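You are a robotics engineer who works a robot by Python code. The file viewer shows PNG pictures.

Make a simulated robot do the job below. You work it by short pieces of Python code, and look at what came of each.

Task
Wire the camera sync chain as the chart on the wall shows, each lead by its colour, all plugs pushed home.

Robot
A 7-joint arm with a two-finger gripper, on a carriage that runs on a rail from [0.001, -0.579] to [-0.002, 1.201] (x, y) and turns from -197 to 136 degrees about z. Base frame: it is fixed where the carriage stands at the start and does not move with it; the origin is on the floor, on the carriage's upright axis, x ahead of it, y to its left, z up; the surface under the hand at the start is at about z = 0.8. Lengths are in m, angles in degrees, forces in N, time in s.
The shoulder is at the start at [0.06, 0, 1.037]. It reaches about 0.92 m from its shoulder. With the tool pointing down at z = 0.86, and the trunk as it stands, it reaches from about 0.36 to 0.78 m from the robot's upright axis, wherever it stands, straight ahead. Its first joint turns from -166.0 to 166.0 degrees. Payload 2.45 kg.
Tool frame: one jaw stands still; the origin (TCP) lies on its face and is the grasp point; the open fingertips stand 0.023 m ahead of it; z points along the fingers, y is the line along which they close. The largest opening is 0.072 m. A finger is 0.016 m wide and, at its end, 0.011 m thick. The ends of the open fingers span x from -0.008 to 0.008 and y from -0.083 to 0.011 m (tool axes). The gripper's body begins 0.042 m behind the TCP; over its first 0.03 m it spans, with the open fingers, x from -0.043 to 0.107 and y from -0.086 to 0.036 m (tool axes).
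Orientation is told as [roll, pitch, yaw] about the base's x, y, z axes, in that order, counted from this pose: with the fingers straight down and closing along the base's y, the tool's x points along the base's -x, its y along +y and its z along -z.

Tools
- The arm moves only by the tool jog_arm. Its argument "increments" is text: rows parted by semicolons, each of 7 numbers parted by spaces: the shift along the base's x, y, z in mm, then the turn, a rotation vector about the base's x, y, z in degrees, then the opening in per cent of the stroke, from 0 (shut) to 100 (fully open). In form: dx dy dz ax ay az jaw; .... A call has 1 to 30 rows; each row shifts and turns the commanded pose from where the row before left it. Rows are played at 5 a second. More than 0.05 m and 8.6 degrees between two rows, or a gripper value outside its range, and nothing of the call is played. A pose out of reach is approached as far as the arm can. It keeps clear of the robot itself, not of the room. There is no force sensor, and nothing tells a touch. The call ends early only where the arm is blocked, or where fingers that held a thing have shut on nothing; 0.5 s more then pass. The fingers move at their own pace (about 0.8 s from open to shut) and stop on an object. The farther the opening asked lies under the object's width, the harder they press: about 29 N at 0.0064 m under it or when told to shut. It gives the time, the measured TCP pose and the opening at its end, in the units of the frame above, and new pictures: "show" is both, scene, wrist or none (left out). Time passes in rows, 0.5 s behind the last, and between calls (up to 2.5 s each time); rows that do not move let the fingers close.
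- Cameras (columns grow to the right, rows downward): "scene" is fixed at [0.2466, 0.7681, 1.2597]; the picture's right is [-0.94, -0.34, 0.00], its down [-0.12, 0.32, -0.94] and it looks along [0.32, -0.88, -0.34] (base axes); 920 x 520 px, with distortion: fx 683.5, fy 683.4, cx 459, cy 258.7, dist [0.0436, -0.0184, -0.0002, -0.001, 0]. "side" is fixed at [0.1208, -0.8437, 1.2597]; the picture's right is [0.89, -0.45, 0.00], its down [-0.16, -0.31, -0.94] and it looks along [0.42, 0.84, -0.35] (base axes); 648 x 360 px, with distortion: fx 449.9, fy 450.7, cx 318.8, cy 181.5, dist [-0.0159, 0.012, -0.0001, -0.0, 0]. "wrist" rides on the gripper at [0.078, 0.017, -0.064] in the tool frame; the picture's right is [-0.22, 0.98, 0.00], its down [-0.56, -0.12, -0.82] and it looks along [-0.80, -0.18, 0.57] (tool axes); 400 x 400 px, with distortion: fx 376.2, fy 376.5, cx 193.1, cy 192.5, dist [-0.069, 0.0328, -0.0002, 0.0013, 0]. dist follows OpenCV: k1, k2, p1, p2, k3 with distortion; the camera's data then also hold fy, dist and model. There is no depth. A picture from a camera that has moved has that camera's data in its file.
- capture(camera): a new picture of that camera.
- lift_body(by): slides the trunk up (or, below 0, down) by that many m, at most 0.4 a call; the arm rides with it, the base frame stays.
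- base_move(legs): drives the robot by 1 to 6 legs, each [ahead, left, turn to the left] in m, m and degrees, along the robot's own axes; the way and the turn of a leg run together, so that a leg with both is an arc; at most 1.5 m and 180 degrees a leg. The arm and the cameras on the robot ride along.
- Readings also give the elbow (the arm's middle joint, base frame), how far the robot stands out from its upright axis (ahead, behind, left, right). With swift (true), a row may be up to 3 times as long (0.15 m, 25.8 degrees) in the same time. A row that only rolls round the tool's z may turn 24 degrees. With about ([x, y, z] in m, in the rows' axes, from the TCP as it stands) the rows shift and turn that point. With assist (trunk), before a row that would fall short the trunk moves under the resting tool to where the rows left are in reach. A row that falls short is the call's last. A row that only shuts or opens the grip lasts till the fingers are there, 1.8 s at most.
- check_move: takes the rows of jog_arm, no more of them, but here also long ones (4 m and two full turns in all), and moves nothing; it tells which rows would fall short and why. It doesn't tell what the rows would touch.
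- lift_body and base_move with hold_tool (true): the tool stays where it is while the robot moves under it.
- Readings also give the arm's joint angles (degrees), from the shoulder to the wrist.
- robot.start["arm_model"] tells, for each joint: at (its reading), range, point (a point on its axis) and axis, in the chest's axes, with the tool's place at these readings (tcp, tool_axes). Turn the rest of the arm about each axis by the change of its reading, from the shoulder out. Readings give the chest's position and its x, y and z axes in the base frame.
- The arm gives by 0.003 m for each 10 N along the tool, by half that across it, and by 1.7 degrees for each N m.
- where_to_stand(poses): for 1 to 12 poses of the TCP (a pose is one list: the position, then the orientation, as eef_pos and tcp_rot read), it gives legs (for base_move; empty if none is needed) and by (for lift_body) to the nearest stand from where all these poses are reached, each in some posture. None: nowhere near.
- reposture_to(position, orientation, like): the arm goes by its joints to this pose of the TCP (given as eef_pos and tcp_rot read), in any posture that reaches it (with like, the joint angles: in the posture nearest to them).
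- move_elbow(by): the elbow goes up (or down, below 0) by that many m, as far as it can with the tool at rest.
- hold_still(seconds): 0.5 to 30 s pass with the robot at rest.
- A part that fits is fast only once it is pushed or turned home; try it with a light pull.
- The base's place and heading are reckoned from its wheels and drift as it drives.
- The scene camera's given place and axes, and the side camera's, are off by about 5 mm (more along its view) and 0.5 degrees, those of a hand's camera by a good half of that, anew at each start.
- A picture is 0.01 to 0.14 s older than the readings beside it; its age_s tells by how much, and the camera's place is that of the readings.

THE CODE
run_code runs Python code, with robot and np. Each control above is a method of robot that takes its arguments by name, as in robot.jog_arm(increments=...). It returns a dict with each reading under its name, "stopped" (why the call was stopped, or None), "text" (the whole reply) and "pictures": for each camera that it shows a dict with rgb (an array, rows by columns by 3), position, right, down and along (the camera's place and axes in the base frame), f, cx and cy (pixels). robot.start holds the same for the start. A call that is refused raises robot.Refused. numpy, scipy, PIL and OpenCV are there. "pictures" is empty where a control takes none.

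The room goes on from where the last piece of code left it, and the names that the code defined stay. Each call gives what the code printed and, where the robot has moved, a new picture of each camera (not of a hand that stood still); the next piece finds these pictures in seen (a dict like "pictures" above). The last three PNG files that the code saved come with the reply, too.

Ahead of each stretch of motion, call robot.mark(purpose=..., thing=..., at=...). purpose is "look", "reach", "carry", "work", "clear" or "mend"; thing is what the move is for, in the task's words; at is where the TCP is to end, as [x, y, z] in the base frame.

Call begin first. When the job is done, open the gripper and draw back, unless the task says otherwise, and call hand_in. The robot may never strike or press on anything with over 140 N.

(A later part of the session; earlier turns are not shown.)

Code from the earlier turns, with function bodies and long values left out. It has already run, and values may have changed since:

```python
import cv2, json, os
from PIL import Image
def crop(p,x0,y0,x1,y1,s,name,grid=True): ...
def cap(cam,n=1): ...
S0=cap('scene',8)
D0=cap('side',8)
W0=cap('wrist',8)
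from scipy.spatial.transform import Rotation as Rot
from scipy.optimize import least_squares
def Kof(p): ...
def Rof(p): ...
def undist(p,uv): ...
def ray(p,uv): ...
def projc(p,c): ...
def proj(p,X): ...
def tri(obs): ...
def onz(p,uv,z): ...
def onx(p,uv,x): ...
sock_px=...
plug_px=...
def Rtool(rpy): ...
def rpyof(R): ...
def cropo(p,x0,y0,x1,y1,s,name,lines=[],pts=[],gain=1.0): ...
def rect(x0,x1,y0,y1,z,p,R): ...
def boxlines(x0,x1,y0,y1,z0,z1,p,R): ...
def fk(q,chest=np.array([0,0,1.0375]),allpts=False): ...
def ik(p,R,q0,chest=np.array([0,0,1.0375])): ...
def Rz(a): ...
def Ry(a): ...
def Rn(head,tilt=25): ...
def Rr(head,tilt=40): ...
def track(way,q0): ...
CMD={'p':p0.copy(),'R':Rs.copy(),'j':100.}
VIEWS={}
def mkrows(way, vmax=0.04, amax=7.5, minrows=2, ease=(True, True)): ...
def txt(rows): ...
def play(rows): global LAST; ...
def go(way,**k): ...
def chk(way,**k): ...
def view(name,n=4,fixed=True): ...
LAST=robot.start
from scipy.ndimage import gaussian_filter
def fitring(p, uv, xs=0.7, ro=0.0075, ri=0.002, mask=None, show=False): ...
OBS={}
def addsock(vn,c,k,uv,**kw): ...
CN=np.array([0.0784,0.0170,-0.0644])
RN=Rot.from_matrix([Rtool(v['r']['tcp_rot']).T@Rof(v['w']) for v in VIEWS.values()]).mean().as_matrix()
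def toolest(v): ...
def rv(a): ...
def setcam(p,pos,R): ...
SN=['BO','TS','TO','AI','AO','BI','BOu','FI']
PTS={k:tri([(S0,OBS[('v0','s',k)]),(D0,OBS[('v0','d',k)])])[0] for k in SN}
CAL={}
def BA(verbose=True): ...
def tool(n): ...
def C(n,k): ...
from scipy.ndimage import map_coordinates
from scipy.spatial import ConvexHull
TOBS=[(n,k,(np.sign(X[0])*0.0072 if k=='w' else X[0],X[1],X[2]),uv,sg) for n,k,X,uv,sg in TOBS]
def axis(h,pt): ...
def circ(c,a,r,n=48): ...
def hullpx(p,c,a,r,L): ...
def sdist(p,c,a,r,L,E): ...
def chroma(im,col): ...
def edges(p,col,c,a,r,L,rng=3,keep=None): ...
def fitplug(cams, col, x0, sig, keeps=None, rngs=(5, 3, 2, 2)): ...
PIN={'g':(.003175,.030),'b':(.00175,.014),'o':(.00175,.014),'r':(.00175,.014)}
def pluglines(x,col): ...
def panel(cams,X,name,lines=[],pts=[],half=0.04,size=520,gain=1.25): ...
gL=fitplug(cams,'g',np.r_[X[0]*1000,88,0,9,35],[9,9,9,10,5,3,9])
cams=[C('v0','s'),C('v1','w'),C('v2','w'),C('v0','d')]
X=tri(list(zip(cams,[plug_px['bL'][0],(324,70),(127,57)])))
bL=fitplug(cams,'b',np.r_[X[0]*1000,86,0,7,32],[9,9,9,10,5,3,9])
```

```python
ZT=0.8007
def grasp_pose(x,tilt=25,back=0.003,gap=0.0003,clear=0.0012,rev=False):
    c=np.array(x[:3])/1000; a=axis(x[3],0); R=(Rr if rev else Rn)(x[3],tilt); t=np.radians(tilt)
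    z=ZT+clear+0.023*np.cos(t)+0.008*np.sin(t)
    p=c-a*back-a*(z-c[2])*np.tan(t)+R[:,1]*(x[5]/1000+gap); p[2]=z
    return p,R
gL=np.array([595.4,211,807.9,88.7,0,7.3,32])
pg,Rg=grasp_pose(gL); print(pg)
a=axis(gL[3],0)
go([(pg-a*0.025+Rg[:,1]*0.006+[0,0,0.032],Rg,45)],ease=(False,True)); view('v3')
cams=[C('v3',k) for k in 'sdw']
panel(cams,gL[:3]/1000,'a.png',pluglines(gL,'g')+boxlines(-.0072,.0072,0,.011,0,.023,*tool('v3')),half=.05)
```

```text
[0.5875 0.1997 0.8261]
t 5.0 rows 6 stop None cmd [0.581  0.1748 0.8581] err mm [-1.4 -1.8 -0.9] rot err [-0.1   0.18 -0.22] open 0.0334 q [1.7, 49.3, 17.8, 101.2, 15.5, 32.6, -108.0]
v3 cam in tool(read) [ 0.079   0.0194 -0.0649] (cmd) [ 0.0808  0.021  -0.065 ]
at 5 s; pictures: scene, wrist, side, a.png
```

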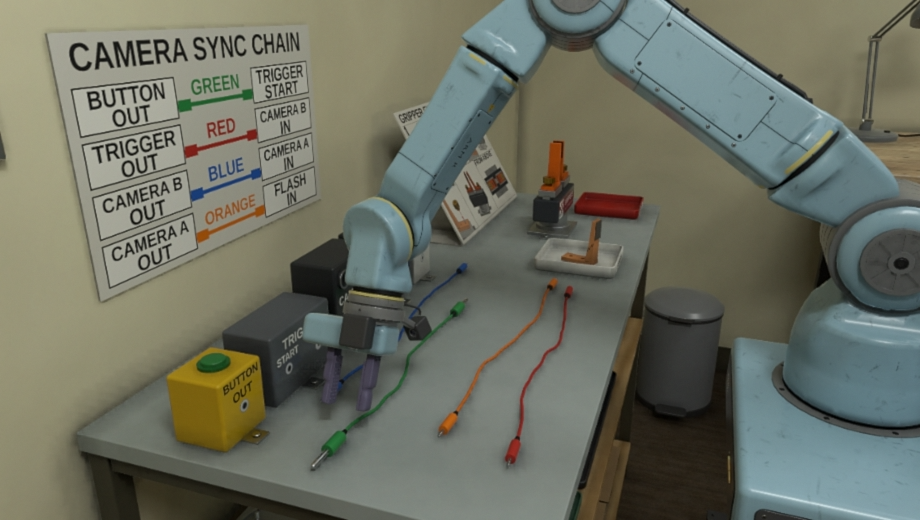

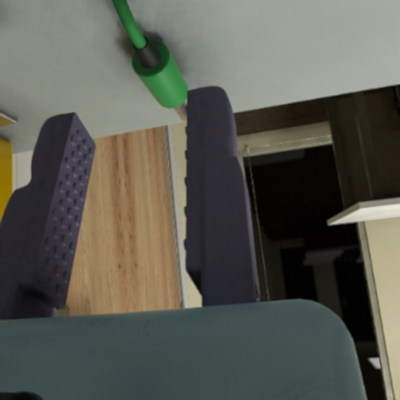

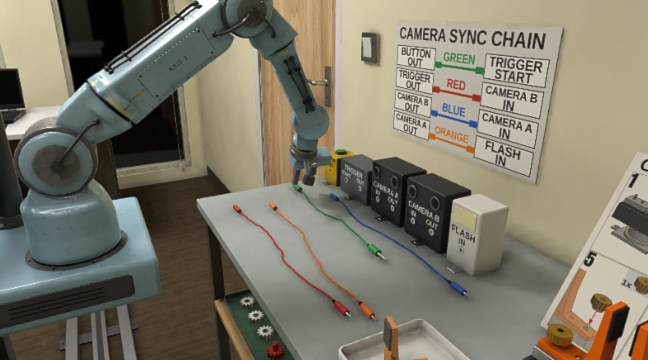

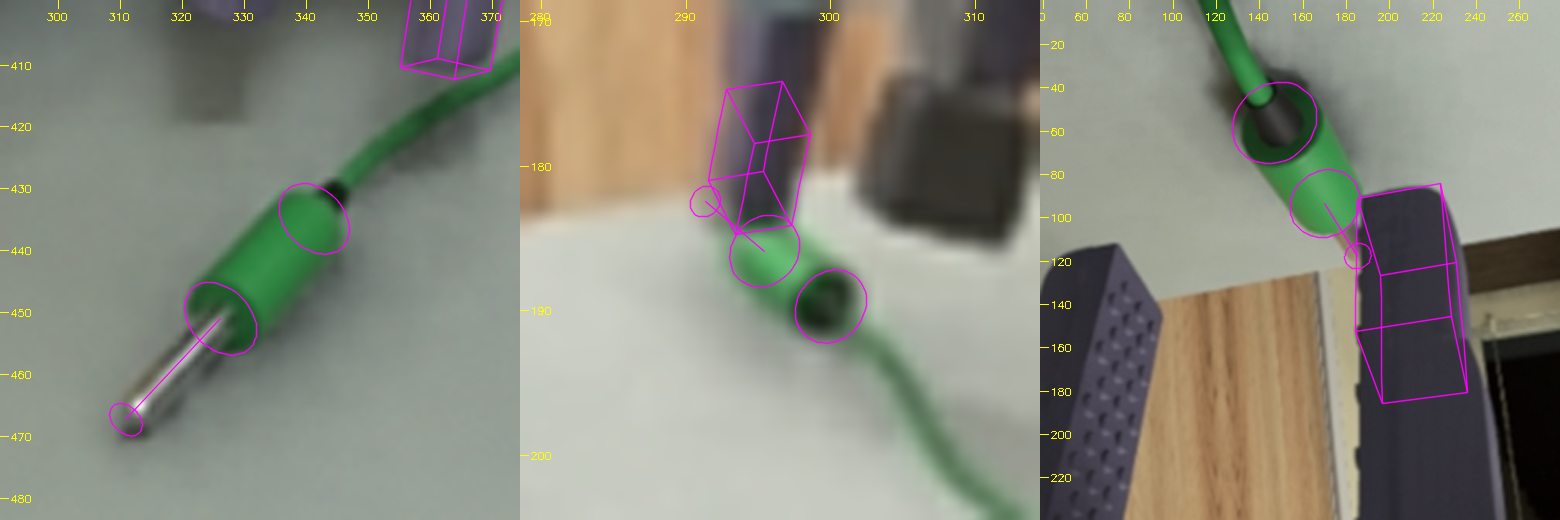

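```python
def hit_cone(o,D,c,a,s0,s1,r0,r1):
    # side of a frustum along a from s0 to s1
    k=(r1-r0)/(s1-s0); w=o-c; wa=w@a; Da=D@a; wp=w-wa*a; Dp=D-np.outer(Da,a); rr=r0+k*(wa-s0)
    A=(Dp*Dp).sum(1)-(k*Da)**2; B=Dp@wp-rr*k*Da; Cc=wp@wp-rr*rr; ds=B*B-A*Cc
    t=(-B-np.sqrt(np.maximum(ds,0)))/A; s=wa+t*Da
    t=np.where((ds>0)&(s>=s0)&(s<=s1)&(t>0),t,np.inf)
    n=wp+Dp*np.where(np.isfinite(t),t,0)[:,None]; n/=np.linalg.norm(n,axis=1)[:,None]
    return t,n
def hit_disc(o,D,c,a,s,r):
    t=((c+a*s-o)@a)/(D@a); Q=o+D*t[:,None]-c-a*s
    return np.where((Q*Q).sum(1)<r*r,t,np.inf)
def hit_sph(o,D,c,r):
    w=o-c; B=D@w; ds=B*B-(w@w-r*r); return np.where(ds>0,-B-np.sqrt(np.maximum(ds,0)),np.inf)
def hit_box(o,D,p,R,lo,hi):
    oo=R.T@(o-p); DD=D@R; t1=(np.array(lo)-oo)/DD; t2=(np.array(hi)-oo)/DD
    tn=np.minimum(t1,t2).max(1); tf=np.maximum(t1,t2).min(1); return np.where(tn<tf,tn,np.inf)
class Patch:
    def __init__(s,p,x,col,fing=None,lum=0.5,pin=True,excl=None,margin=None):
        s.p=p; s.col=col; wr=p['rgb'].shape[0]==400; s.blur=0.75 if wr else 0.55; s.pin=pin
        U=proj(p,np.vstack(pluglines(x,col)[:3 if pin else 2])); H,W=p['rgb'].shape[:2]; mg=margin or (6 if wr else 3)
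        x0,y0=np.maximum(np.floor(U.min(0)).astype(int)-mg-3,0); x1,y1=np.minimum(np.ceil(U.max(0)).astype(int)+mg+4,[W,H])
        ss=s.ss=2 if (x1-x0)*(y1-y0)>3000 else 4; s.sh=(y1-y0,x1-x0); s.box=(x0,y0,x1,y1)
        xx,yy=np.meshgrid((np.arange((x1-x0)*ss)+.5)/ss-.5+x0,(np.arange((y1-y0)*ss)+.5)/ss-.5+y0)
        D=undist(p,np.c_[xx.ravel(),yy.ravel()])@Rof(p).T; s.D=D/np.linalg.norm(D,axis=1)[:,None]; s.o=np.array(p['position'])
        s.tf=np.full(len(D),np.inf); fm=np.zeros(s.sh,bool)
        lab,_,t=s.cast(x); m=s.dn((lab>=0)&(lab!=3)&(pin|(lab<3)))>0
        m=cv2.dilate(m.astype(np.uint8),cv2.getStructuringElement(cv2.MORPH_ELLIPSE,(2*mg+1,2*mg+1)))>0
        if fing is not None:
            tp,tR,op=fing; e=0.0002 if wr else 0.0008
            # the finger on the camera's side hides the plug: leave these pixels out
            near=(tR.T@(s.o-tp))[1]>-op/2
            tf=hit_box(s.o,s.D,tp,tR,(-.0075-e,-e,-.04),(.0075+e,.012,.023+e)) if near else hit_box(s.o,s.D,tp,tR,(-.0075-e,-op-.012,-.04),(.0075+e,-op+e,.023+e))
            m&=~(s.dn(np.isfinite(tf)&(tf<t))>0)
        if excl is not None: m&=~excl[y0:y1,x0:x1]
        s.m=m; I=p['rgbf'][y0:y1,x0:x1][m]; s.I=np.c_[chroma(I,col),I.mean(1)*lum]
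        gy,gx=np.nonzero(m); s.bg=[gx/s.sh[1]-.5,gy/s.sh[0]-.5]; s.w=np.ones(len(I))
    def dn(s,a): return a.reshape(s.sh[0],s.ss,s.sh[1],s.ss).mean((1,3))
    def cast(s,x,off=np.zeros(3)):
        c,a,r,L=(x[:3]-off)/1000,axis(x[3],x[4]),x[5]/1000,x[6]/1000; pr,pl=PIN[s.col]; o,D=s.o,s.D
        t0,n0=hit_cone(o,D,c,a,-L/2,L/2,r,r); t4,n4=hit_cone(o,D,c,a,L/2,L/2+pl-pr,pr,pr)
        T=np.array([t0,hit_disc(o,D,c,a,L/2,r),hit_disc(o,D,c,a,-L/2,r),hit_cone(o,D,c,a,-L/2-0.012,-L/2,0.0026,0.0043)[0],t4,hit_sph(o,D,c+a*(L/2+pl-pr),pr*0.95)])
        lab=T.argmin(0); t=T.min(0); lab[~np.isfinite(t)]=-1
        u=np.cross(a,c-o); u/=np.linalg.norm(u)
        return lab,np.where(lab==4,n4@u,n0@u),t
    def res(s,x,off=np.zeros(3),rew=False):
        lab,nu,_=s.cast(x,off); bl=lambda a:s.dn(cv2.GaussianBlur(a.astype(np.float32).reshape(s.sh[0]*s.ss,-1),(0,0),s.blur*s.ss))[s.m]
        bg=bl(lab<0); B=[bg,bg*s.bg[0],bg*s.bg[1]]+[bl((lab==0)*nu**k) for k in range(3)]+[bl(lab==k) for k in(1,2,3,5)]+[bl((lab==4)*nu**k) for k in range(2)]
        B=np.array(B).T; Bw=B*s.w[:,None]; cf=np.linalg.solve(Bw.T@Bw+1e-3*np.eye(B.shape[1]),Bw.T@(s.I*s.w[:,None])); e=B@cf-s.I
        if rew: s.w=1/np.sqrt(1+(e*e).sum(1)/8**2)
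        return (e*s.w[:,None]).ravel()/8
def GN(fs,x0,sig,steps,its=8):
    x0=np.array(x0,float); x=x0.copy(); sig=np.array(sig,float); free=np.nonzero(sig>0)[0]
    for it in range(its):
        if it>=2: fs(x,True)
        r=fs(x,False); J=[]
        for i in free:
            d=np.zeros(len(x)); d[i]=steps[i]*(3 if it<2 else 1); J.append((fs(x+d,False)-fs(x-d,False))/(2*d[i]))
        J=np.array(J).T; H=J.T@J+np.diag(1/sig[free]**2); dx=-np.linalg.solve(H,J.T@r+(x-x0)[free]/sig[free]**2)
        best=None
        for k in (0.5,1,2):
            y=x.copy(); y[free]+=k*dx; c=(fs(y,False)**2).sum()+(((y-x0)[free]/sig[free])**2).sum()
            if best is None or c<best[0]: best=(c,y)
        x=best[1]
    sd=np.zeros(len(x)); sd[free]=np.sqrt(np.diag(np.linalg.inv(H))); return x,sd
ST=[.25,.25,.25,.8,.8,.2,.4]
def rfit(ps,x0,sig,offs=None,its=8):
    # offs: per patch, sigma (mm) of that camera's place
    offs=offs or [0]*len(ps); X0=np.r_[x0,np.zeros(3*len(ps))]; sg=np.r_[sig,np.repeat(offs,3)]
    cache={}
    def fs(x,rew):
        out=[]
        if rew: cache.clear()
        for i,p in enumerate(ps):
            key=(i,)+tuple(np.round(np.r_[x[:3]-x[7+3*i:10+3*i],x[3:7]],6))
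            if key not in cache: cache[key]=p.res(x[:7],x[7+3*i:10+3*i],rew)
            out.append(cache[key])
        return np.concatenate(out)
    x,sd=GN(fs,X0,sg,ST+[.25]*3*len(ps),its)
    print('rfit',x[:7].round(2),'sd',sd[:7].round(2),'offs',[x[7+3*i:10+3*i].round(2) for i in range(len(ps)) if offs[i]])
    return x[:7],x[7:].reshape(-1,3)
import time; t=time.time()
x=np.array([595.4,211.9,807.9,88.7,0,7,30])
ps=[Patch(C('v0','s'),x,'g',lum=.2),Patch(C('v0','d'),x,'g',lum=.1,pin=False),Patch(C('v2','w'),x,'g',lum=.2),Patch(C('v3','w'),x,'g',fing=tool('v3')+(.033,),lum=.2,pin=False)]
gL,off=rfit(ps,x,[3,3,3,5,5,1,3],[0,0,0.1,1]); print(time.time()-t)
print('tool v3',tool('v3')[0]+off[3]/1000,CMD['p'])
for n in('v0','v1','v2'): print(n,(tool(n)[0]-VIEWS[n]['cmd']['p'])*1000)
x=np.array([654.2,113,807,85,0,5.6,27])
ps=[Patch(C(*k),x,'b',lum=.2) for k in[('v0','s'),('v0','d'),('v1','w'),('v2','w')]]
bL,_=rfit(ps,x,[3,3,3,5,5,1,3])
panel([p.p for p in (ps[0],ps[2],ps[3])],bL[:3]/1000,'b.png',pluglines(bL,'b'))
```

```text
rfit [595.58 211.75 807.57  89.14  -0.18   7.09  30.54] sd [0.07 0.09 0.07 0.08 0.11 0.02 0.1 ] offs [array([-0.05,  0.02, -0.04]), array([ 0.84, -0.61,  0.08])]
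4.5657994747161865
tool v3 [0.5793 0.172  0.8576] [0.581  0.1748 0.8581]
v0 [ 0.0281 -0.6114  0.0342]
v1 [-2.0931 -1.1104 -0.1061]
v2 [ 1.9181  0.294  -0.088 ]
rfit [655.17 111.67 806.5   90.33   1.37   5.77  29.72] sd [0.05 0.04 0.05 0.19 0.19 0.02 0.09] offs []
at 5 s; pictures: b.png
```

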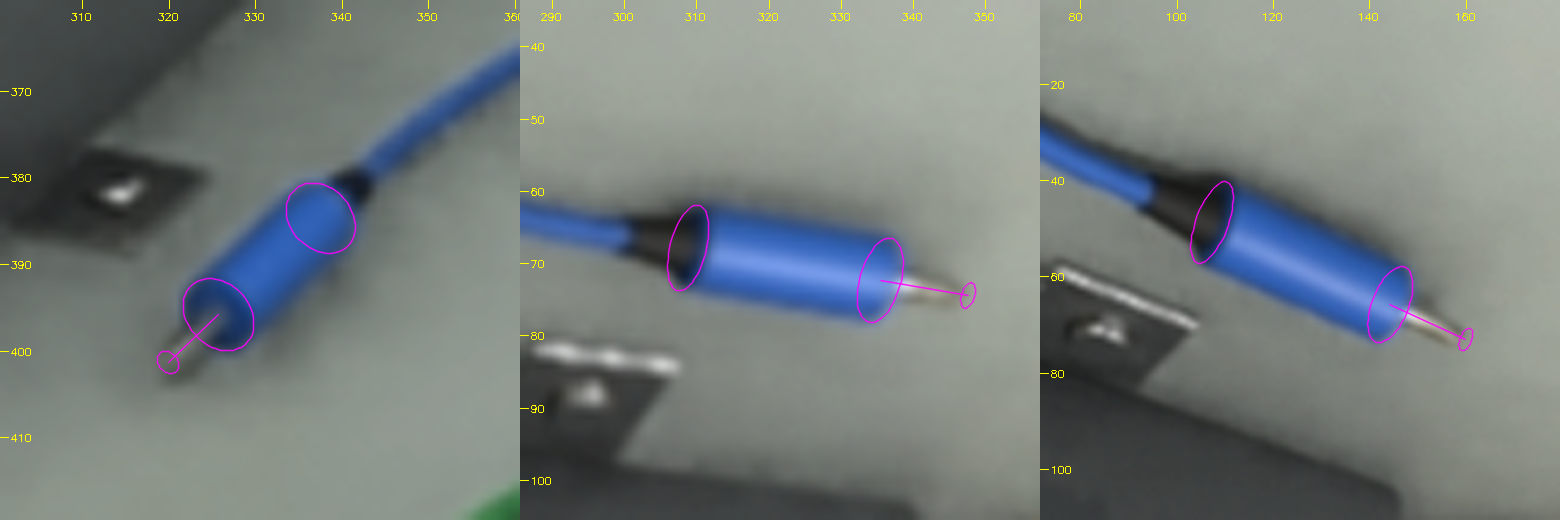

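```python
ZT=0.8005
pg,Rg=grasp_pose(gL); print(pg); a=axis(gL[3],0)
go([(pg-a*0.006+Rg[:,1]*0.003+[0,0,0.012],Rg,42),(pg+Rg[:,1]*0.002+[0,0,0.001],Rg,38)],vmax=0.02); view('v4')
def showv(n,x,col,name='a.png',half=.04,pts=[]):
    panel([C(n,k) for k in 'sdw'],x[:3]/1000,name,pluglines(x,col),pts=pts,half=half)
def locate(n,x,col):
    # where the hand is, from a known plug in the wrist picture
    p=Patch(C(n,'w'),x,col,fing=tool(n)+(VIEWS[n]['r']['opening'],),lum=.2,pin=False)
    y,_=rfit([p],x,[1,1,1,0,0,0,0]); tp=tool(n)[0]-(y-x)[:3]/1000
    print('tool',tp,'minus cmd',(tp-VIEWS[n]['cmd']['p'])*1000); return tp
tp=locate('v4',gL,'g'); print('to go',(pg-tp)*1000)
showv('v4',gL,'g')
```

```text
[0.588  0.2003 0.8259]
t 6.4 rows 5 stop None cmd [0.586  0.2003 0.8269] err mm [-0.5 -0.7 -2.3] rot err [-0.1   0.18 -0.05] open 0.0271 q [-1.3, 54.1, 17.8, 97.9, 15.7, 30.1, -106.2]
v4 cam in tool(read) [ 0.0773  0.0172 -0.0662] (cmd) [ 0.0788  0.0177 -0.0646]
rfit [595.69 212.14 807.8   89.14  -0.18   7.09  30.54] sd [0.04 0.1  0.05 0.   0.   0.   0.  ] offs []
tool [0.585  0.1995 0.8253] minus cmd [-1.0207 -0.7884 -1.5793]
to go [3.0205 0.7583 0.5793]
at 6 s; pictures: scene, wrist, side, a.png
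```

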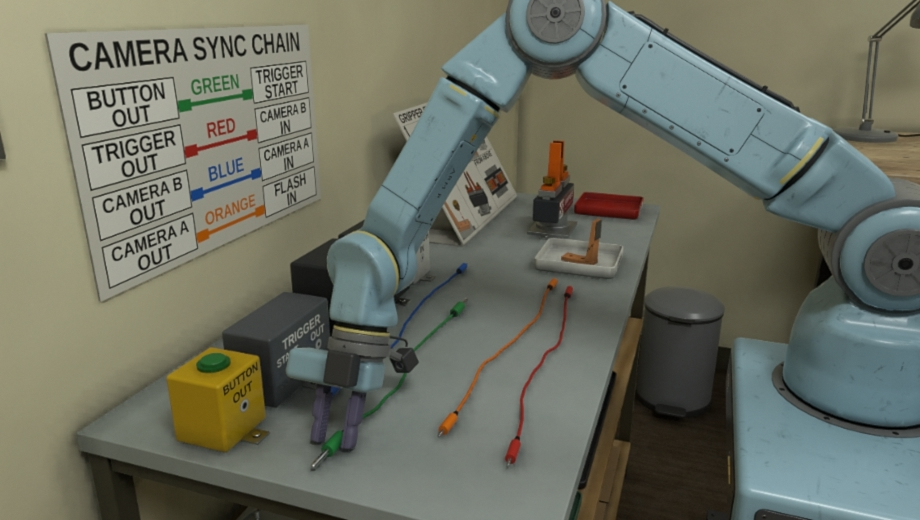

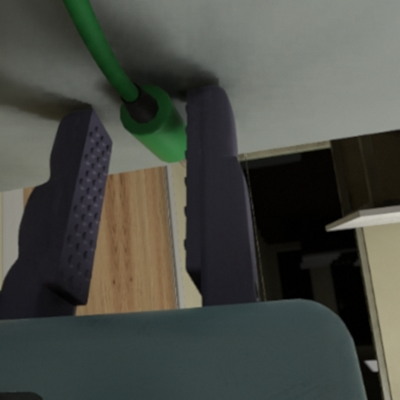

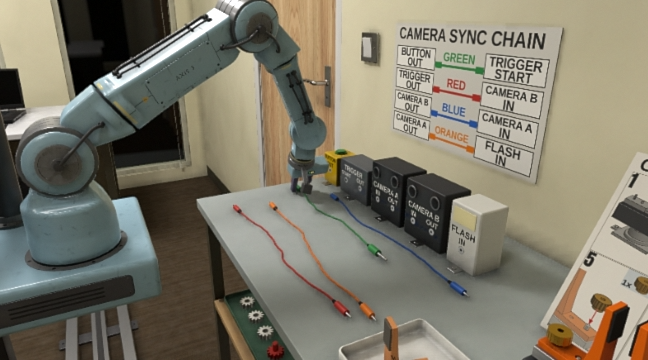

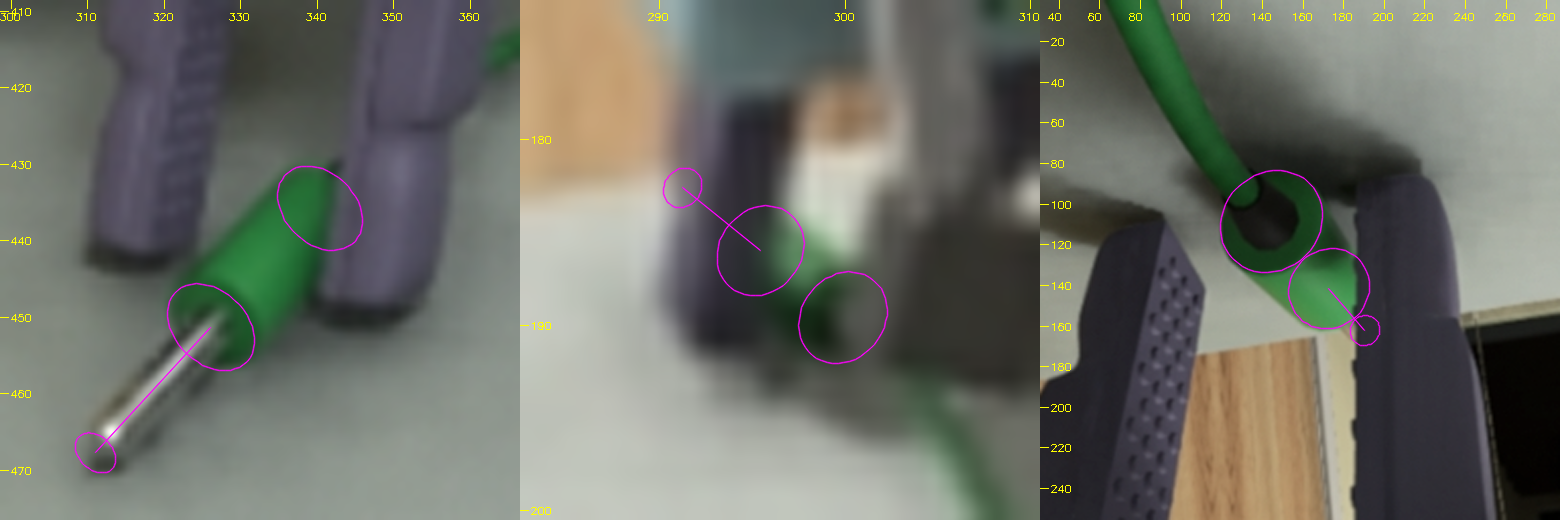

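```python
play([[2.6,0.3,0.4,0,0,0,26],[0,0,0,0,0,0,0]]); view('v5')
def inhand(n,x,col,cams='sdw',sig=(2,2,2,3,3,0,0),pin=True,excl={},woff=0.5):
    fg=tool(n)+(VIEWS[n]['r']['opening'],)
    ps=[Patch(C(n,k),x,col,fing=fg,lum=.2 if k!='d' else .15,pin=(pin and k!='w'),excl=excl.get(k)) for k in cams]
    y,off=rfit(ps,x,sig,[woff if k=='w' and len(cams)>1 else 0 for k in cams])
    tp,tR=tool(n); tp=tp+off[-1]/1000
    H=(tR.T@(y[:3]/1000-tp),tR.T@axis(y[3],y[4]))
    print('in hand',H[0]*1000,H[1],'tool-cmd',(tp-VIEWS[n]['cmd']['p'])*1000); return y,H
y,HG=inhand('v5',gL,'g','sw')
showv('v5',y,'g')
```

```text
t 7.1 rows 2 stop None cmd [0.5886 0.2006 0.8273] err mm [-0.7 -1.8 -0.9] rot err [-0.1   0.18 -0.05] open 0.0135 q [-2.2, 54.1, 16.5, 97.2, 17.2, 31.0, -107.7]
v5 cam in tool(read) [ 0.077   0.0169 -0.0641] (cmd) [ 0.079   0.0176 -0.0643]
rfit [595.1  211.41 807.73  89.47   0.28   7.09  30.54] sd [0.18 0.3  0.23 0.11 0.1  0.   0.  ] offs [array([ 0.4 ,  0.25, -0.11])]
in hand [-2.4362 -6.7665 21.7036] [-0.9092  0.0065  0.4163] tool-cmd [-0.3944 -0.459  -0.9075]
at 7 s; pictures: scene, wrist, side, a.png
```

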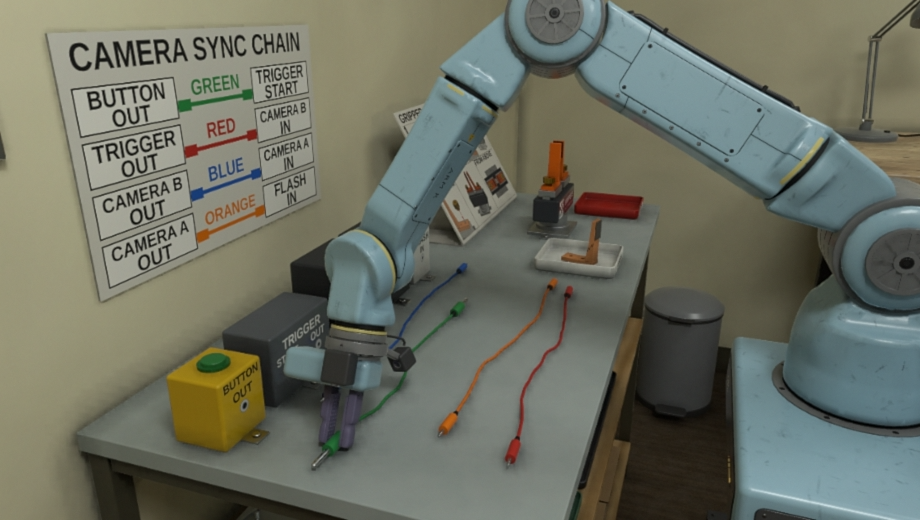

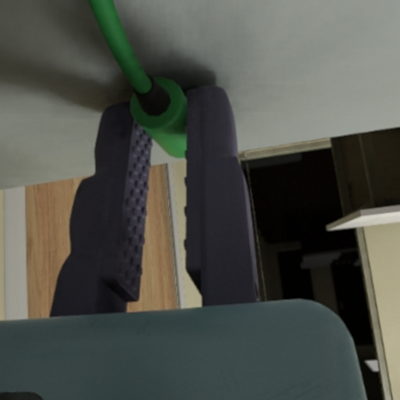

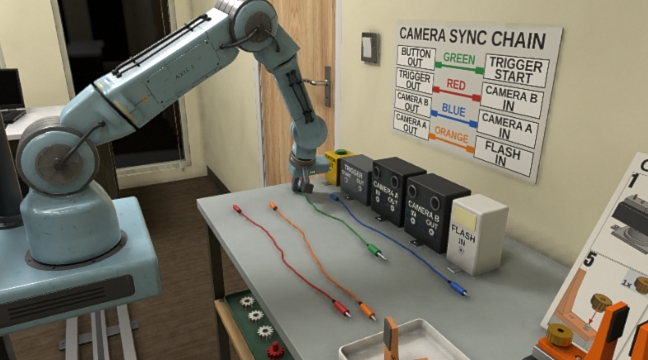

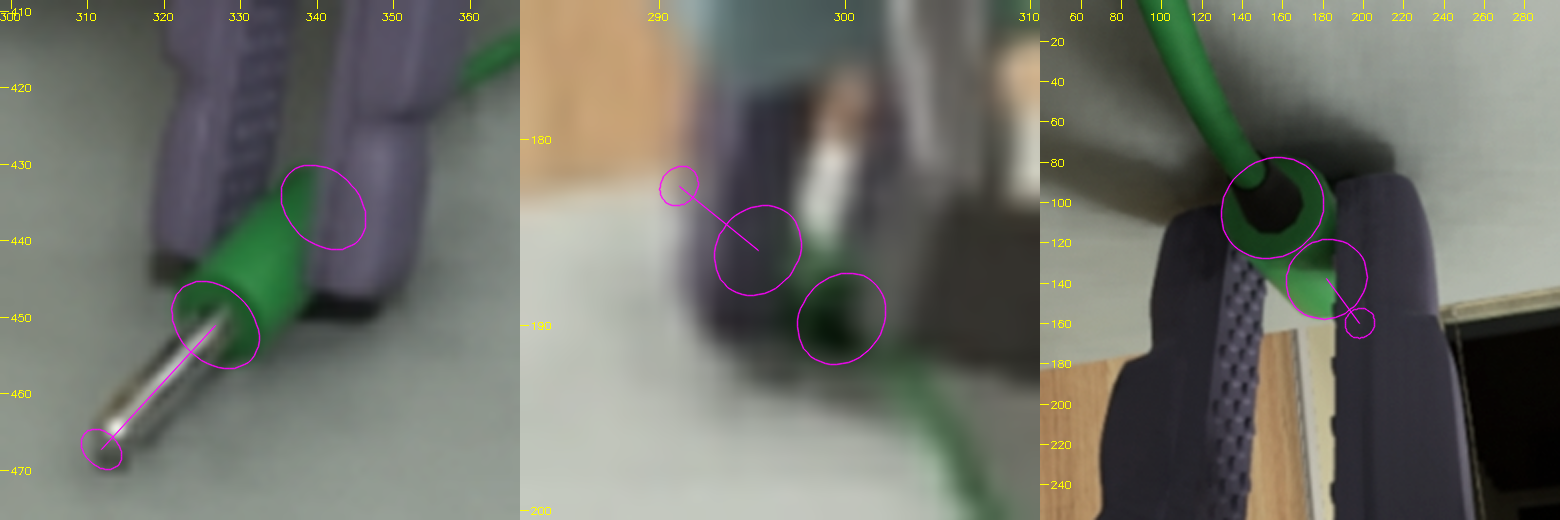

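```python
DIM={'g':(7.05,30.3),'b':(5.77,29.8),'o':(5.77,29.8),'r':(5.77,29.8)}
def tipt(H,col): return H[0]+H[1]*(DIM[col][1]/2000+PIN[col][1])
def pre(sock,H,col,R,gap): return CAL['P'][sock]-np.array([gap,0,0])-R@tipt(H,col)
Ri=Rn(0,25); pp=pre('BO',HG,'g',Ri,0.011); print(pp)
way=[(CMD['p']+[0.001,0.001,0.02],Rn(85),0,0.02),(pp+[-0.015,-0.004,0.003],Rn(20),0),(pp,Ri,0)]
chk(way)
robot.mark(purpose='carry',thing='green lead plug to BUTTON OUT',at=pp.tolist())
go(way); view('v6')
def predict(n,H,col):
    tp,tR=tool(n); c=tp+tR@H[0]; a=tR@H[1]
    return np.r_[c*1000,np.degrees(np.arctan2(a[1],a[0])),np.degrees(np.arcsin(a[2])),DIM[col]]
x=predict('v6',HG,'g'); print(x)
showv('v6',x,'g',half=.07,pts=[CAL['P'][k] for k in SN[:3]])
```

```text
[0.6335 0.2285 0.8589]
15 every row is in reach
t 10.6 rows 15 stop None cmd [0.6335 0.2285 0.8589] err mm [ 2.1 -1.3  1.3] rot err [-0.18  0.1   0.22] open 0.0135 q [-47.5, 55.6, -35.9, 96.1, 51.5, 22.5, -27.2]
v6 cam in tool(read) [ 0.0782  0.0173 -0.0643] (cmd) [ 0.0757  0.0157 -0.0646]
[646.8782 220.338  841.3443   0.5944   0.3114   7.05    30.3   ]
at 11 s; pictures: scene, wrist, side, a.png
```

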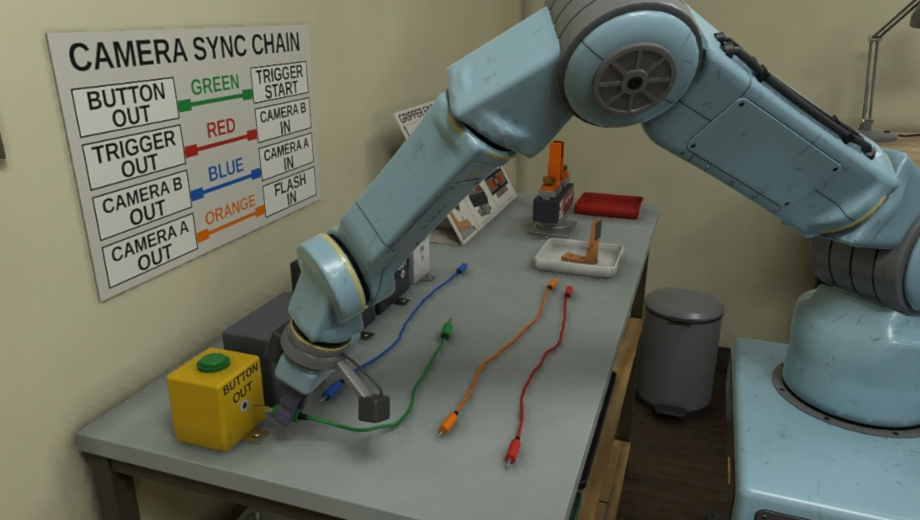

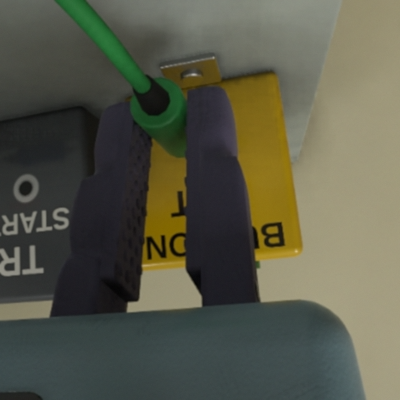

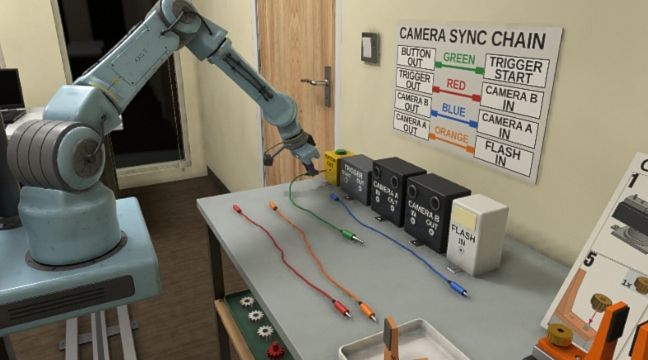

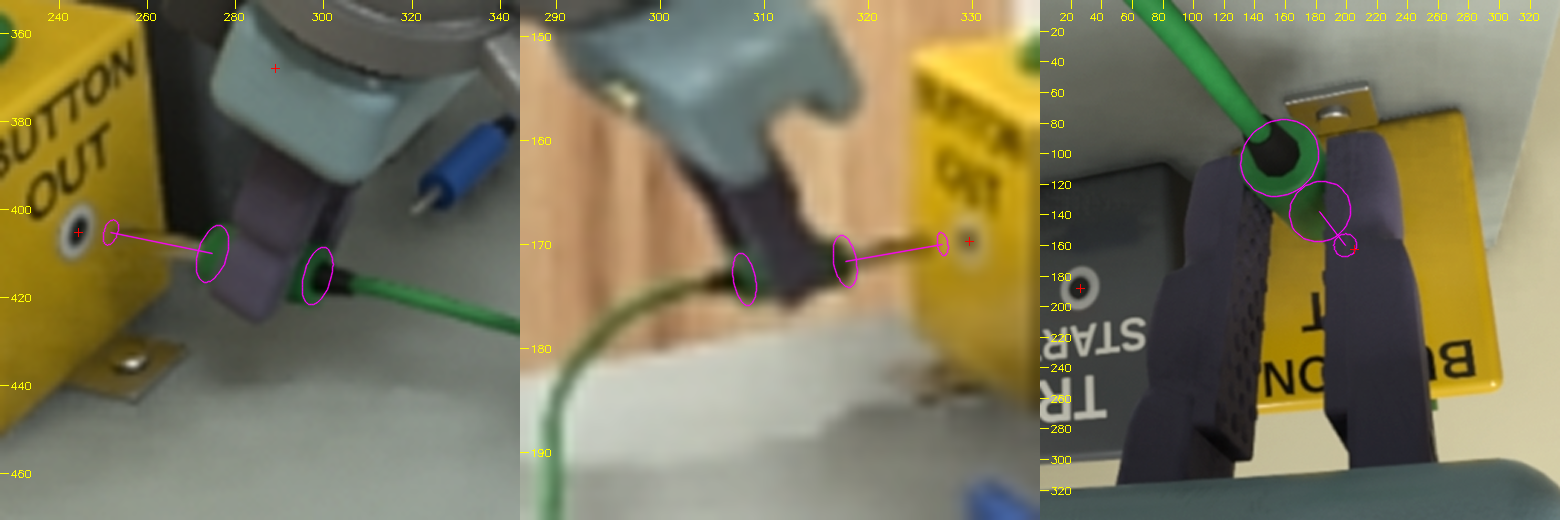

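```python
def addw(n,ks):
    for k in ks: 
        p=C(n,'w'); uv=proj(p,CAL['P'][k]); u,a,e=fitring(p,uv,xs=CAL['P'][k][0],ri=0.0036 if k in('BO','TS') else 0.0023); OBS[(n,'w',k)]=u; print(n,k,uv.round(1),u.round(2),a,e)
    BA(False)
addw('v6',['TS'])
def tipof(x,col): return x[:3]+axis(x[3],x[4])*(x[6]/2+PIN[col][1]*1000)
x=predict('v6',HG,'g'); print(x,'tip-sock',tipof(x,'g')-CAL['P']['BO']*1000,'tool-cmd',(tool('v6')[0]-CMD['p'])*1000,(toolest(VIEWS['v6'])[0]-CMD['p'])*1000)
y,H=inhand('v6',x,'g','sw'); print('tip-sock',tipof(y,'g')-CAL['P']['BO']*1000)
cropo(C('v6','s'),232,390,312,430,16,'a.png',pluglines(y,'g')[:3],[CAL['P']['BO']],1.3)
cropo(C('v6','s'),232,390,312,430,16,'b.png',[],[],1.3)
```

```text
v6 TS [ 25.5 187.9] [ 25.39 187.92] [7.09 3.85 0.9 ] 3.3
cost 9.426152315280742 wrist [-3.35  0.45  2.94 -0.23  0.09  0.12] [0.46 0.5  0.53 0.1  0.1  0.12] scene [-1.78  3.66  2.03  0.11  0.03 -0.06] side [ 1.94  0.57 -0.97 -0.19  0.05 -0.15] line [ 1.62 -3.39 -2.3 ] [0.53 0.51 1.84]
{'BO': [0.701, 0.2221, 0.8406], 'TS': [0.7014, 0.1322, 0.8406], 'TO': [0.7015, 0.0623, 0.8406], 'AI': [0.7017, -0.0174, 0.8406], 'AO': [0.7019, -0.0774, 0.8406], 'BI': [0.702, -0.1522, 0.8406], 'BOu': [0.7022, -0.2123, 0.8406], 'FI': [0.7022, -0.297, 0.8405]}
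[646.8806 220.3404 841.3468   0.5946   0.3115   7.05    30.3   ] tip-sock [-8.9386 -1.2411  0.9854] tool-cmd [ 2.0382 -1.3966  1.0483] [ 2.0359 -1.399   1.0458]
rfit [646.73 220.59 841.09   0.47  -0.18   7.05  30.3 ] sd [0.24 0.32 0.25 0.1  0.09 0.   0.  ] offs [array([-0.02,  0.37, -0.05])]
in hand [-2.2347 -6.8811 21.833 ] [-0.9056  0.0045  0.4242] tool-cmd [ 2.0183 -1.0263  0.9959]
tip-sock [-9.085  -1.0819  0.3404]
at 11 s; pictures: a.png, b.png
```

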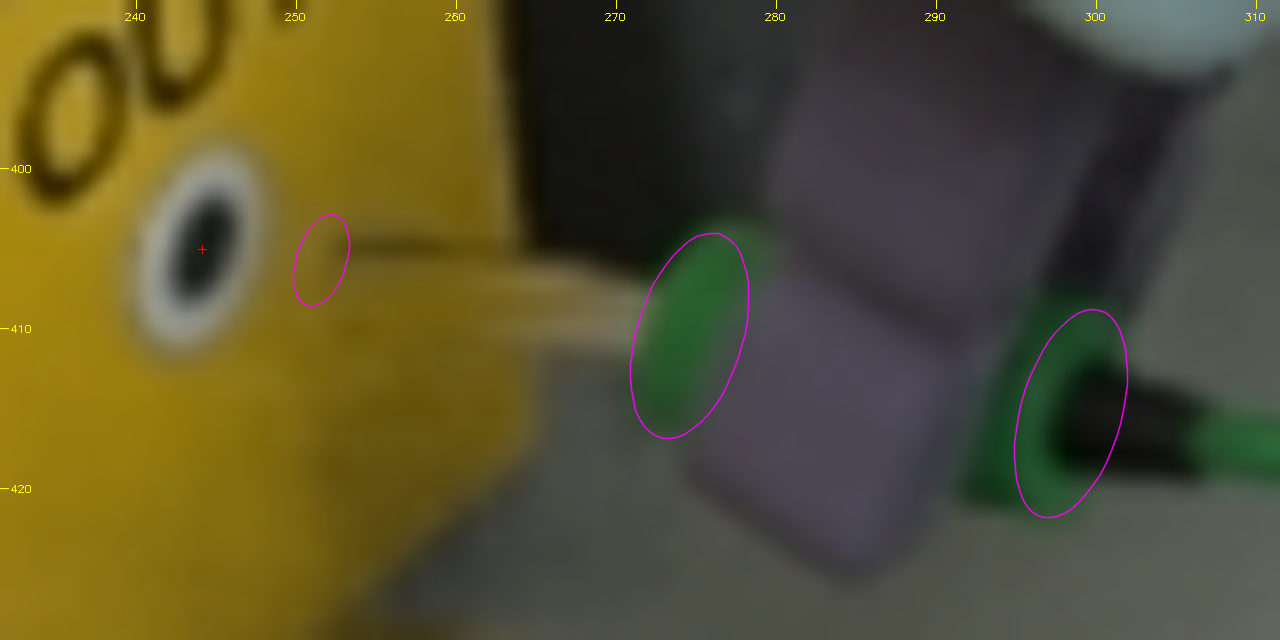

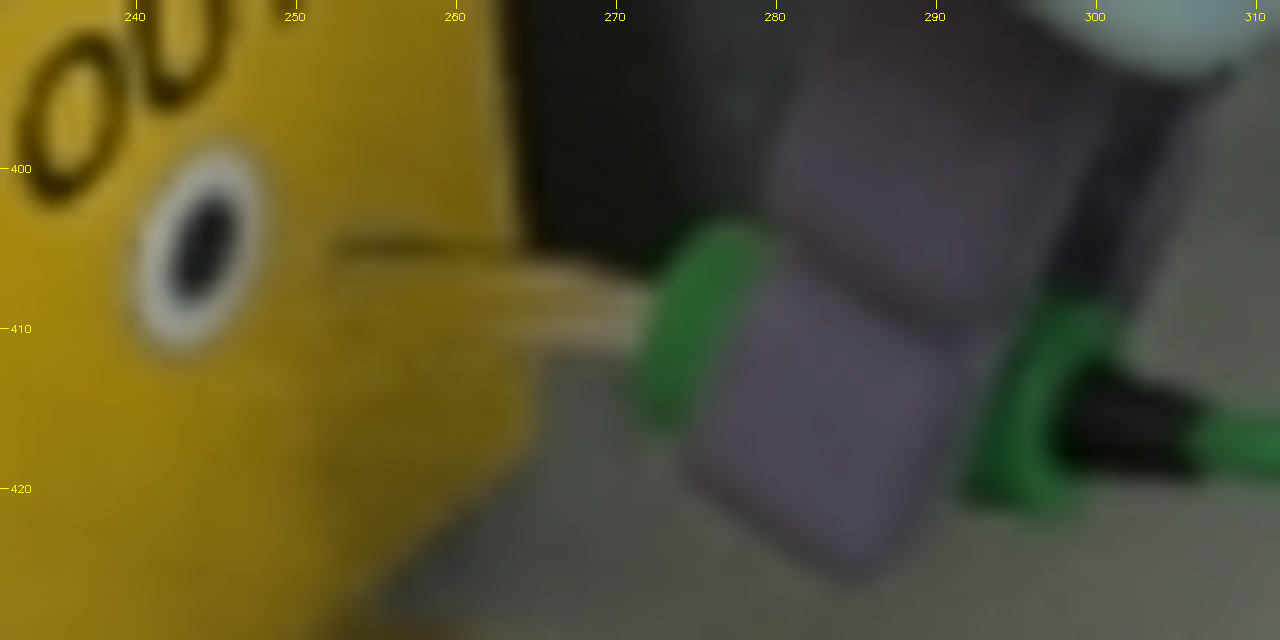

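```python
HG=((HG[0]+H[0])/2,(HG[1]+H[1])/2)
def solvew(n,ks,feat=[]):
    # tool pose of one view from sockets seen by the wrist camera (no new calibration)
    T0=toolest(VIEWS[n]); CAL['T'][n]=T0; ob=list(feat)
    for k in ks:
        p=C(n,'w'); uv=proj(p,CAL['P'][k]); u,a,e=fitring(p,uv,xs=CAL['P'][k][0],ri=0.0036 if k in('BO','TS') else 0.0023); print(n,k,uv.round(1),u.round(2),a,e)
        if e<8: OBS[(n,'w',k)]=u; ob.append((CAL['P'][k],u))
    def f(x):
        p,R=T0[0]+x[:3]/1000,rv(x[3:])@T0[1]
        return np.concatenate([x[:3]/0.5,x[3:]/0.06]+[(projc(W0,(X-p-R@CAL['wp'])@(R@CAL['wR']))[0]-u)/0.15 for X,u in ob])
    x=least_squares(f,np.zeros(6)).x; CAL['T'][n]=(T0[0]+x[:3]/1000,rv(x[3:])@T0[1]); print('corr',x.round(2),'tool-cmd',((CAL['T'][n][0]-VIEWS[n]['cmd']['p'])*1000).round(2))
def err(n,H,col,sock):
    x=predict(n,H,col); e=tipof(x,col)-CAL['P'][sock]*1000; print('plug',x.round(2),'tip-sock',e.round(2)); return e
robot.mark(purpose='work',thing='green lead plug into BUTTON OUT',at=(CMD['p']+[0.04,0.001,0]).tolist())
play([[3.5,0.7,-0.4,0,0,-0.2,0],[3.5,0.5,-0.2,0,0,-0.1,0]]); view('v7'); solvew('v7',['TS']); e=err('v7',HG,'g','BO')
```

```text
t 11.6 rows 2 stop None cmd [0.6405 0.2297 0.8583] err mm [-0.5 -1.4 -0.1] rot err [0.18 0.3  0.08] open 0.0135 q [-47.2, 56.3, -36.1, 94.7, 51.1, 23.6, -26.5]
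v7 cam in tool(read) [ 0.0778  0.0173 -0.0649] (cmd) [ 0.0779  0.0156 -0.0654]
v7 TS [ 18.1 191.8] [ 18.02 191.62] [7.11 3.86 0.93] 3.4
corr [ 0.03  0.01  0.1  -0.   -0.    0.  ] tool-cmd [-0.08 -1.14  0.24]
plug [651.58 221.81 839.75   0.13  -0.14   7.05  30.3 ] tip-sock [-4.23 -0.14 -0.98]
at 12 s; pictures: scene, wrist, side
```

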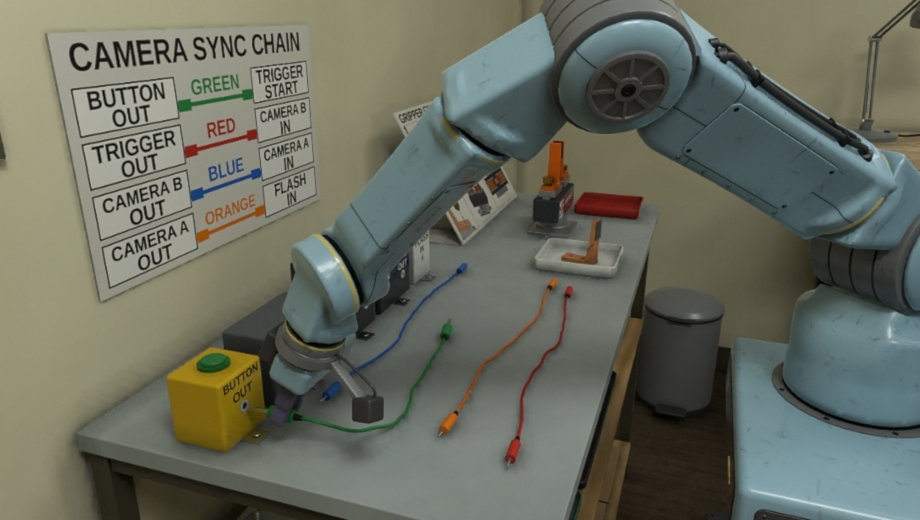

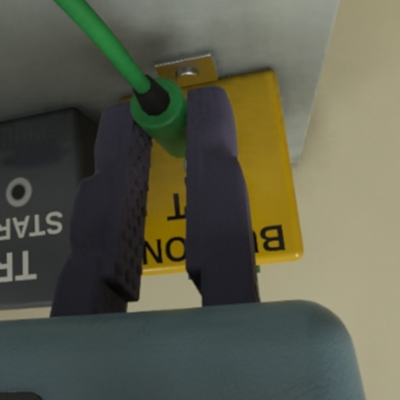

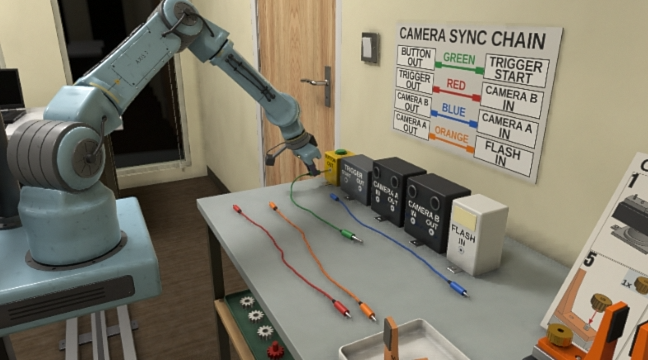

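```python
play([[3.5,0.15,0.9,0,0,0,0],[4,0,0,0,0,0,0],[5,0,0,0,0,0,0]]); view('v8'); 
e=err('v8',HG,'g','BO'); y,H=inhand('v8',predict('v8',HG,'g'),'g','sw',pin=False); print('tip-sock',tipof(y,'g')-CAL['P']['BO']*1000)
showv('v8',y,'g',half=.05)
```

```text
t 12.4 rows 3 stop None cmd [0.653  0.2299 0.8592] err mm [ 0.7 -0.1  0.1] rot err [0.18 0.3  0.08] open 0.0135 q [-46.7, 57.8, -37.3, 91.6, 49.4, 26.1, -25.5]
v8 cam in tool(read) [ 0.0783  0.0161 -0.0648] (cmd) [ 0.0773  0.0158 -0.065 ]
plug [665.14 222.38 840.49   0.07  -0.14   7.05  30.3 ] tip-sock [ 9.32  0.38 -0.23]
rfit [664.61 222.22 840.54  -0.33  -0.58   7.05  30.3 ] sd [0.24 0.31 0.24 0.1  0.09 0.   0.  ] offs [array([-0.33, -0.07,  0.1 ])]
in hand [-2.137  -6.9102 21.7312] [-0.9042 -0.0015  0.4271] tool-cmd [ 0.6501 -0.7866  0.188 ]
tip-sock [ 8.79   -0.0902 -0.5224]
at 12 s; pictures: scene, wrist, side, a.png
```

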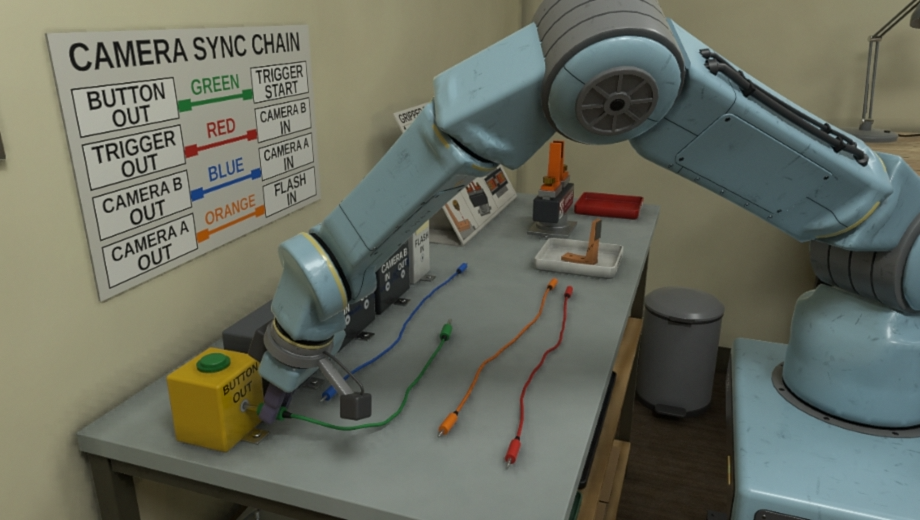

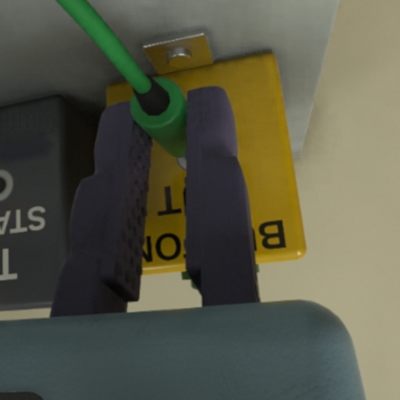

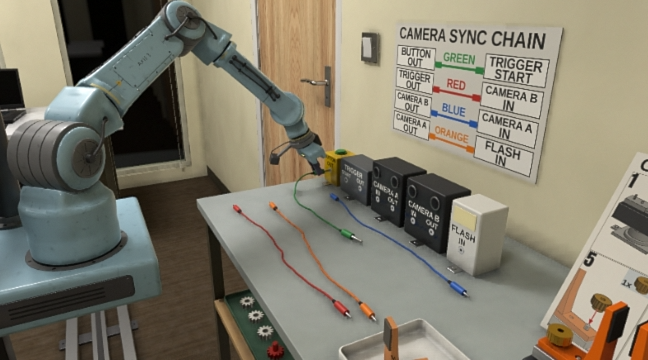

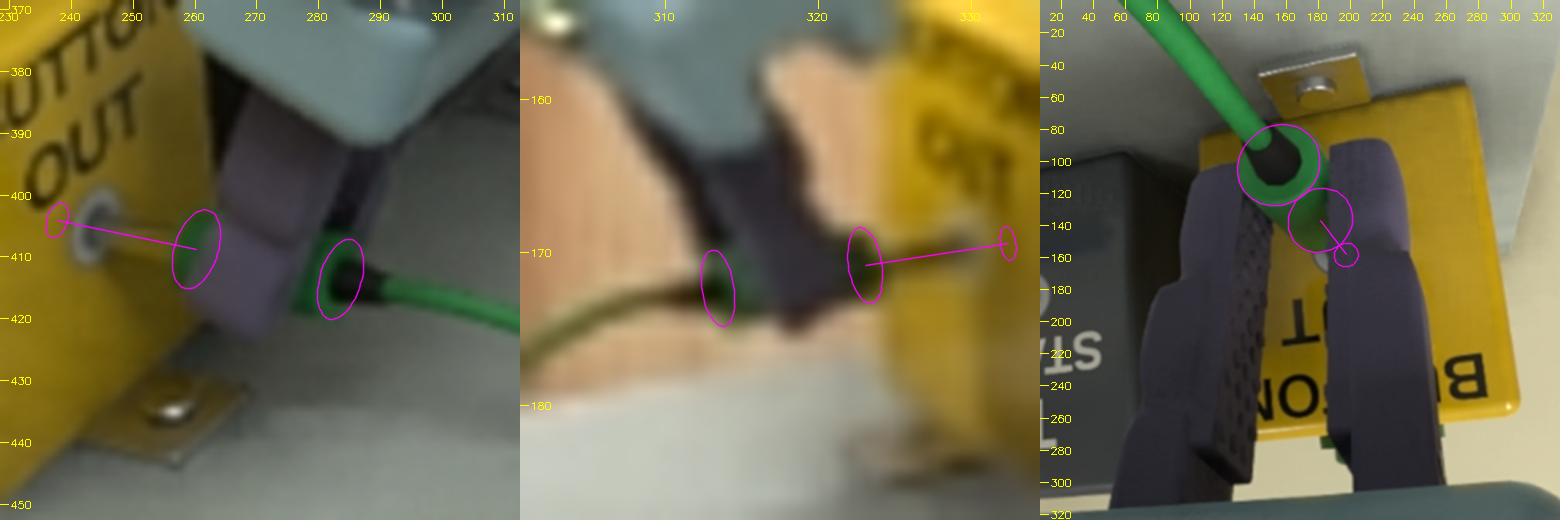

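```python
play([[6,0,0,0,0,0,0],[7,0,0,0,0,0,0],[6,0,0,0,0,0,0],[3,0,0,0,0,0,0],[2,0,0,0,0,0,0]]); view('v9'); 
e=err('v9',HG,'g','BO'); y,H=inhand('v9',predict('v9',HG,'g'),'g','sw',pin=False); print('tip-sock',tipof(y,'g')-CAL['P']['BO']*1000)
showv('v9',y,'g',half=.05); cropo(C('v9','s'),222,385,292,425,16,'b.png',[],[],1.8)
```

```text
t 13.7 rows 5 stop None cmd [0.677  0.2299 0.8592] err mm [-2.   0.  -0.3] rot err [ 0.1   0.9  -0.06] open 0.0135 q [-45.7, 60.2, -39.1, 86.5, 46.3, 30.7, -23.6]
v9 cam in tool(read) [ 0.0785  0.0171 -0.0646] (cmd) [ 0.0793  0.0172 -0.0664]
plug [685.67 222.49 840.14  -0.11  -0.75   7.05  30.3 ] tip-sock [29.84  0.35 -1.06]
rfit [685.02 221.95 840.48  -0.44  -1.13   7.05  30.3 ] sd [0.25 0.29 0.25 0.11 0.1  0.   0.  ] offs [array([-0.25, -0.52,  0.31])]
in hand [-1.986  -6.8504 21.5686] [-0.9046 -0.0003  0.4262] tool-cmd [-2.5166 -1.064   0.1553]
tip-sock [29.1894 -0.4468 -1.0113]
at 14 s; pictures: scene, wrist, side, a.png, b.png
```

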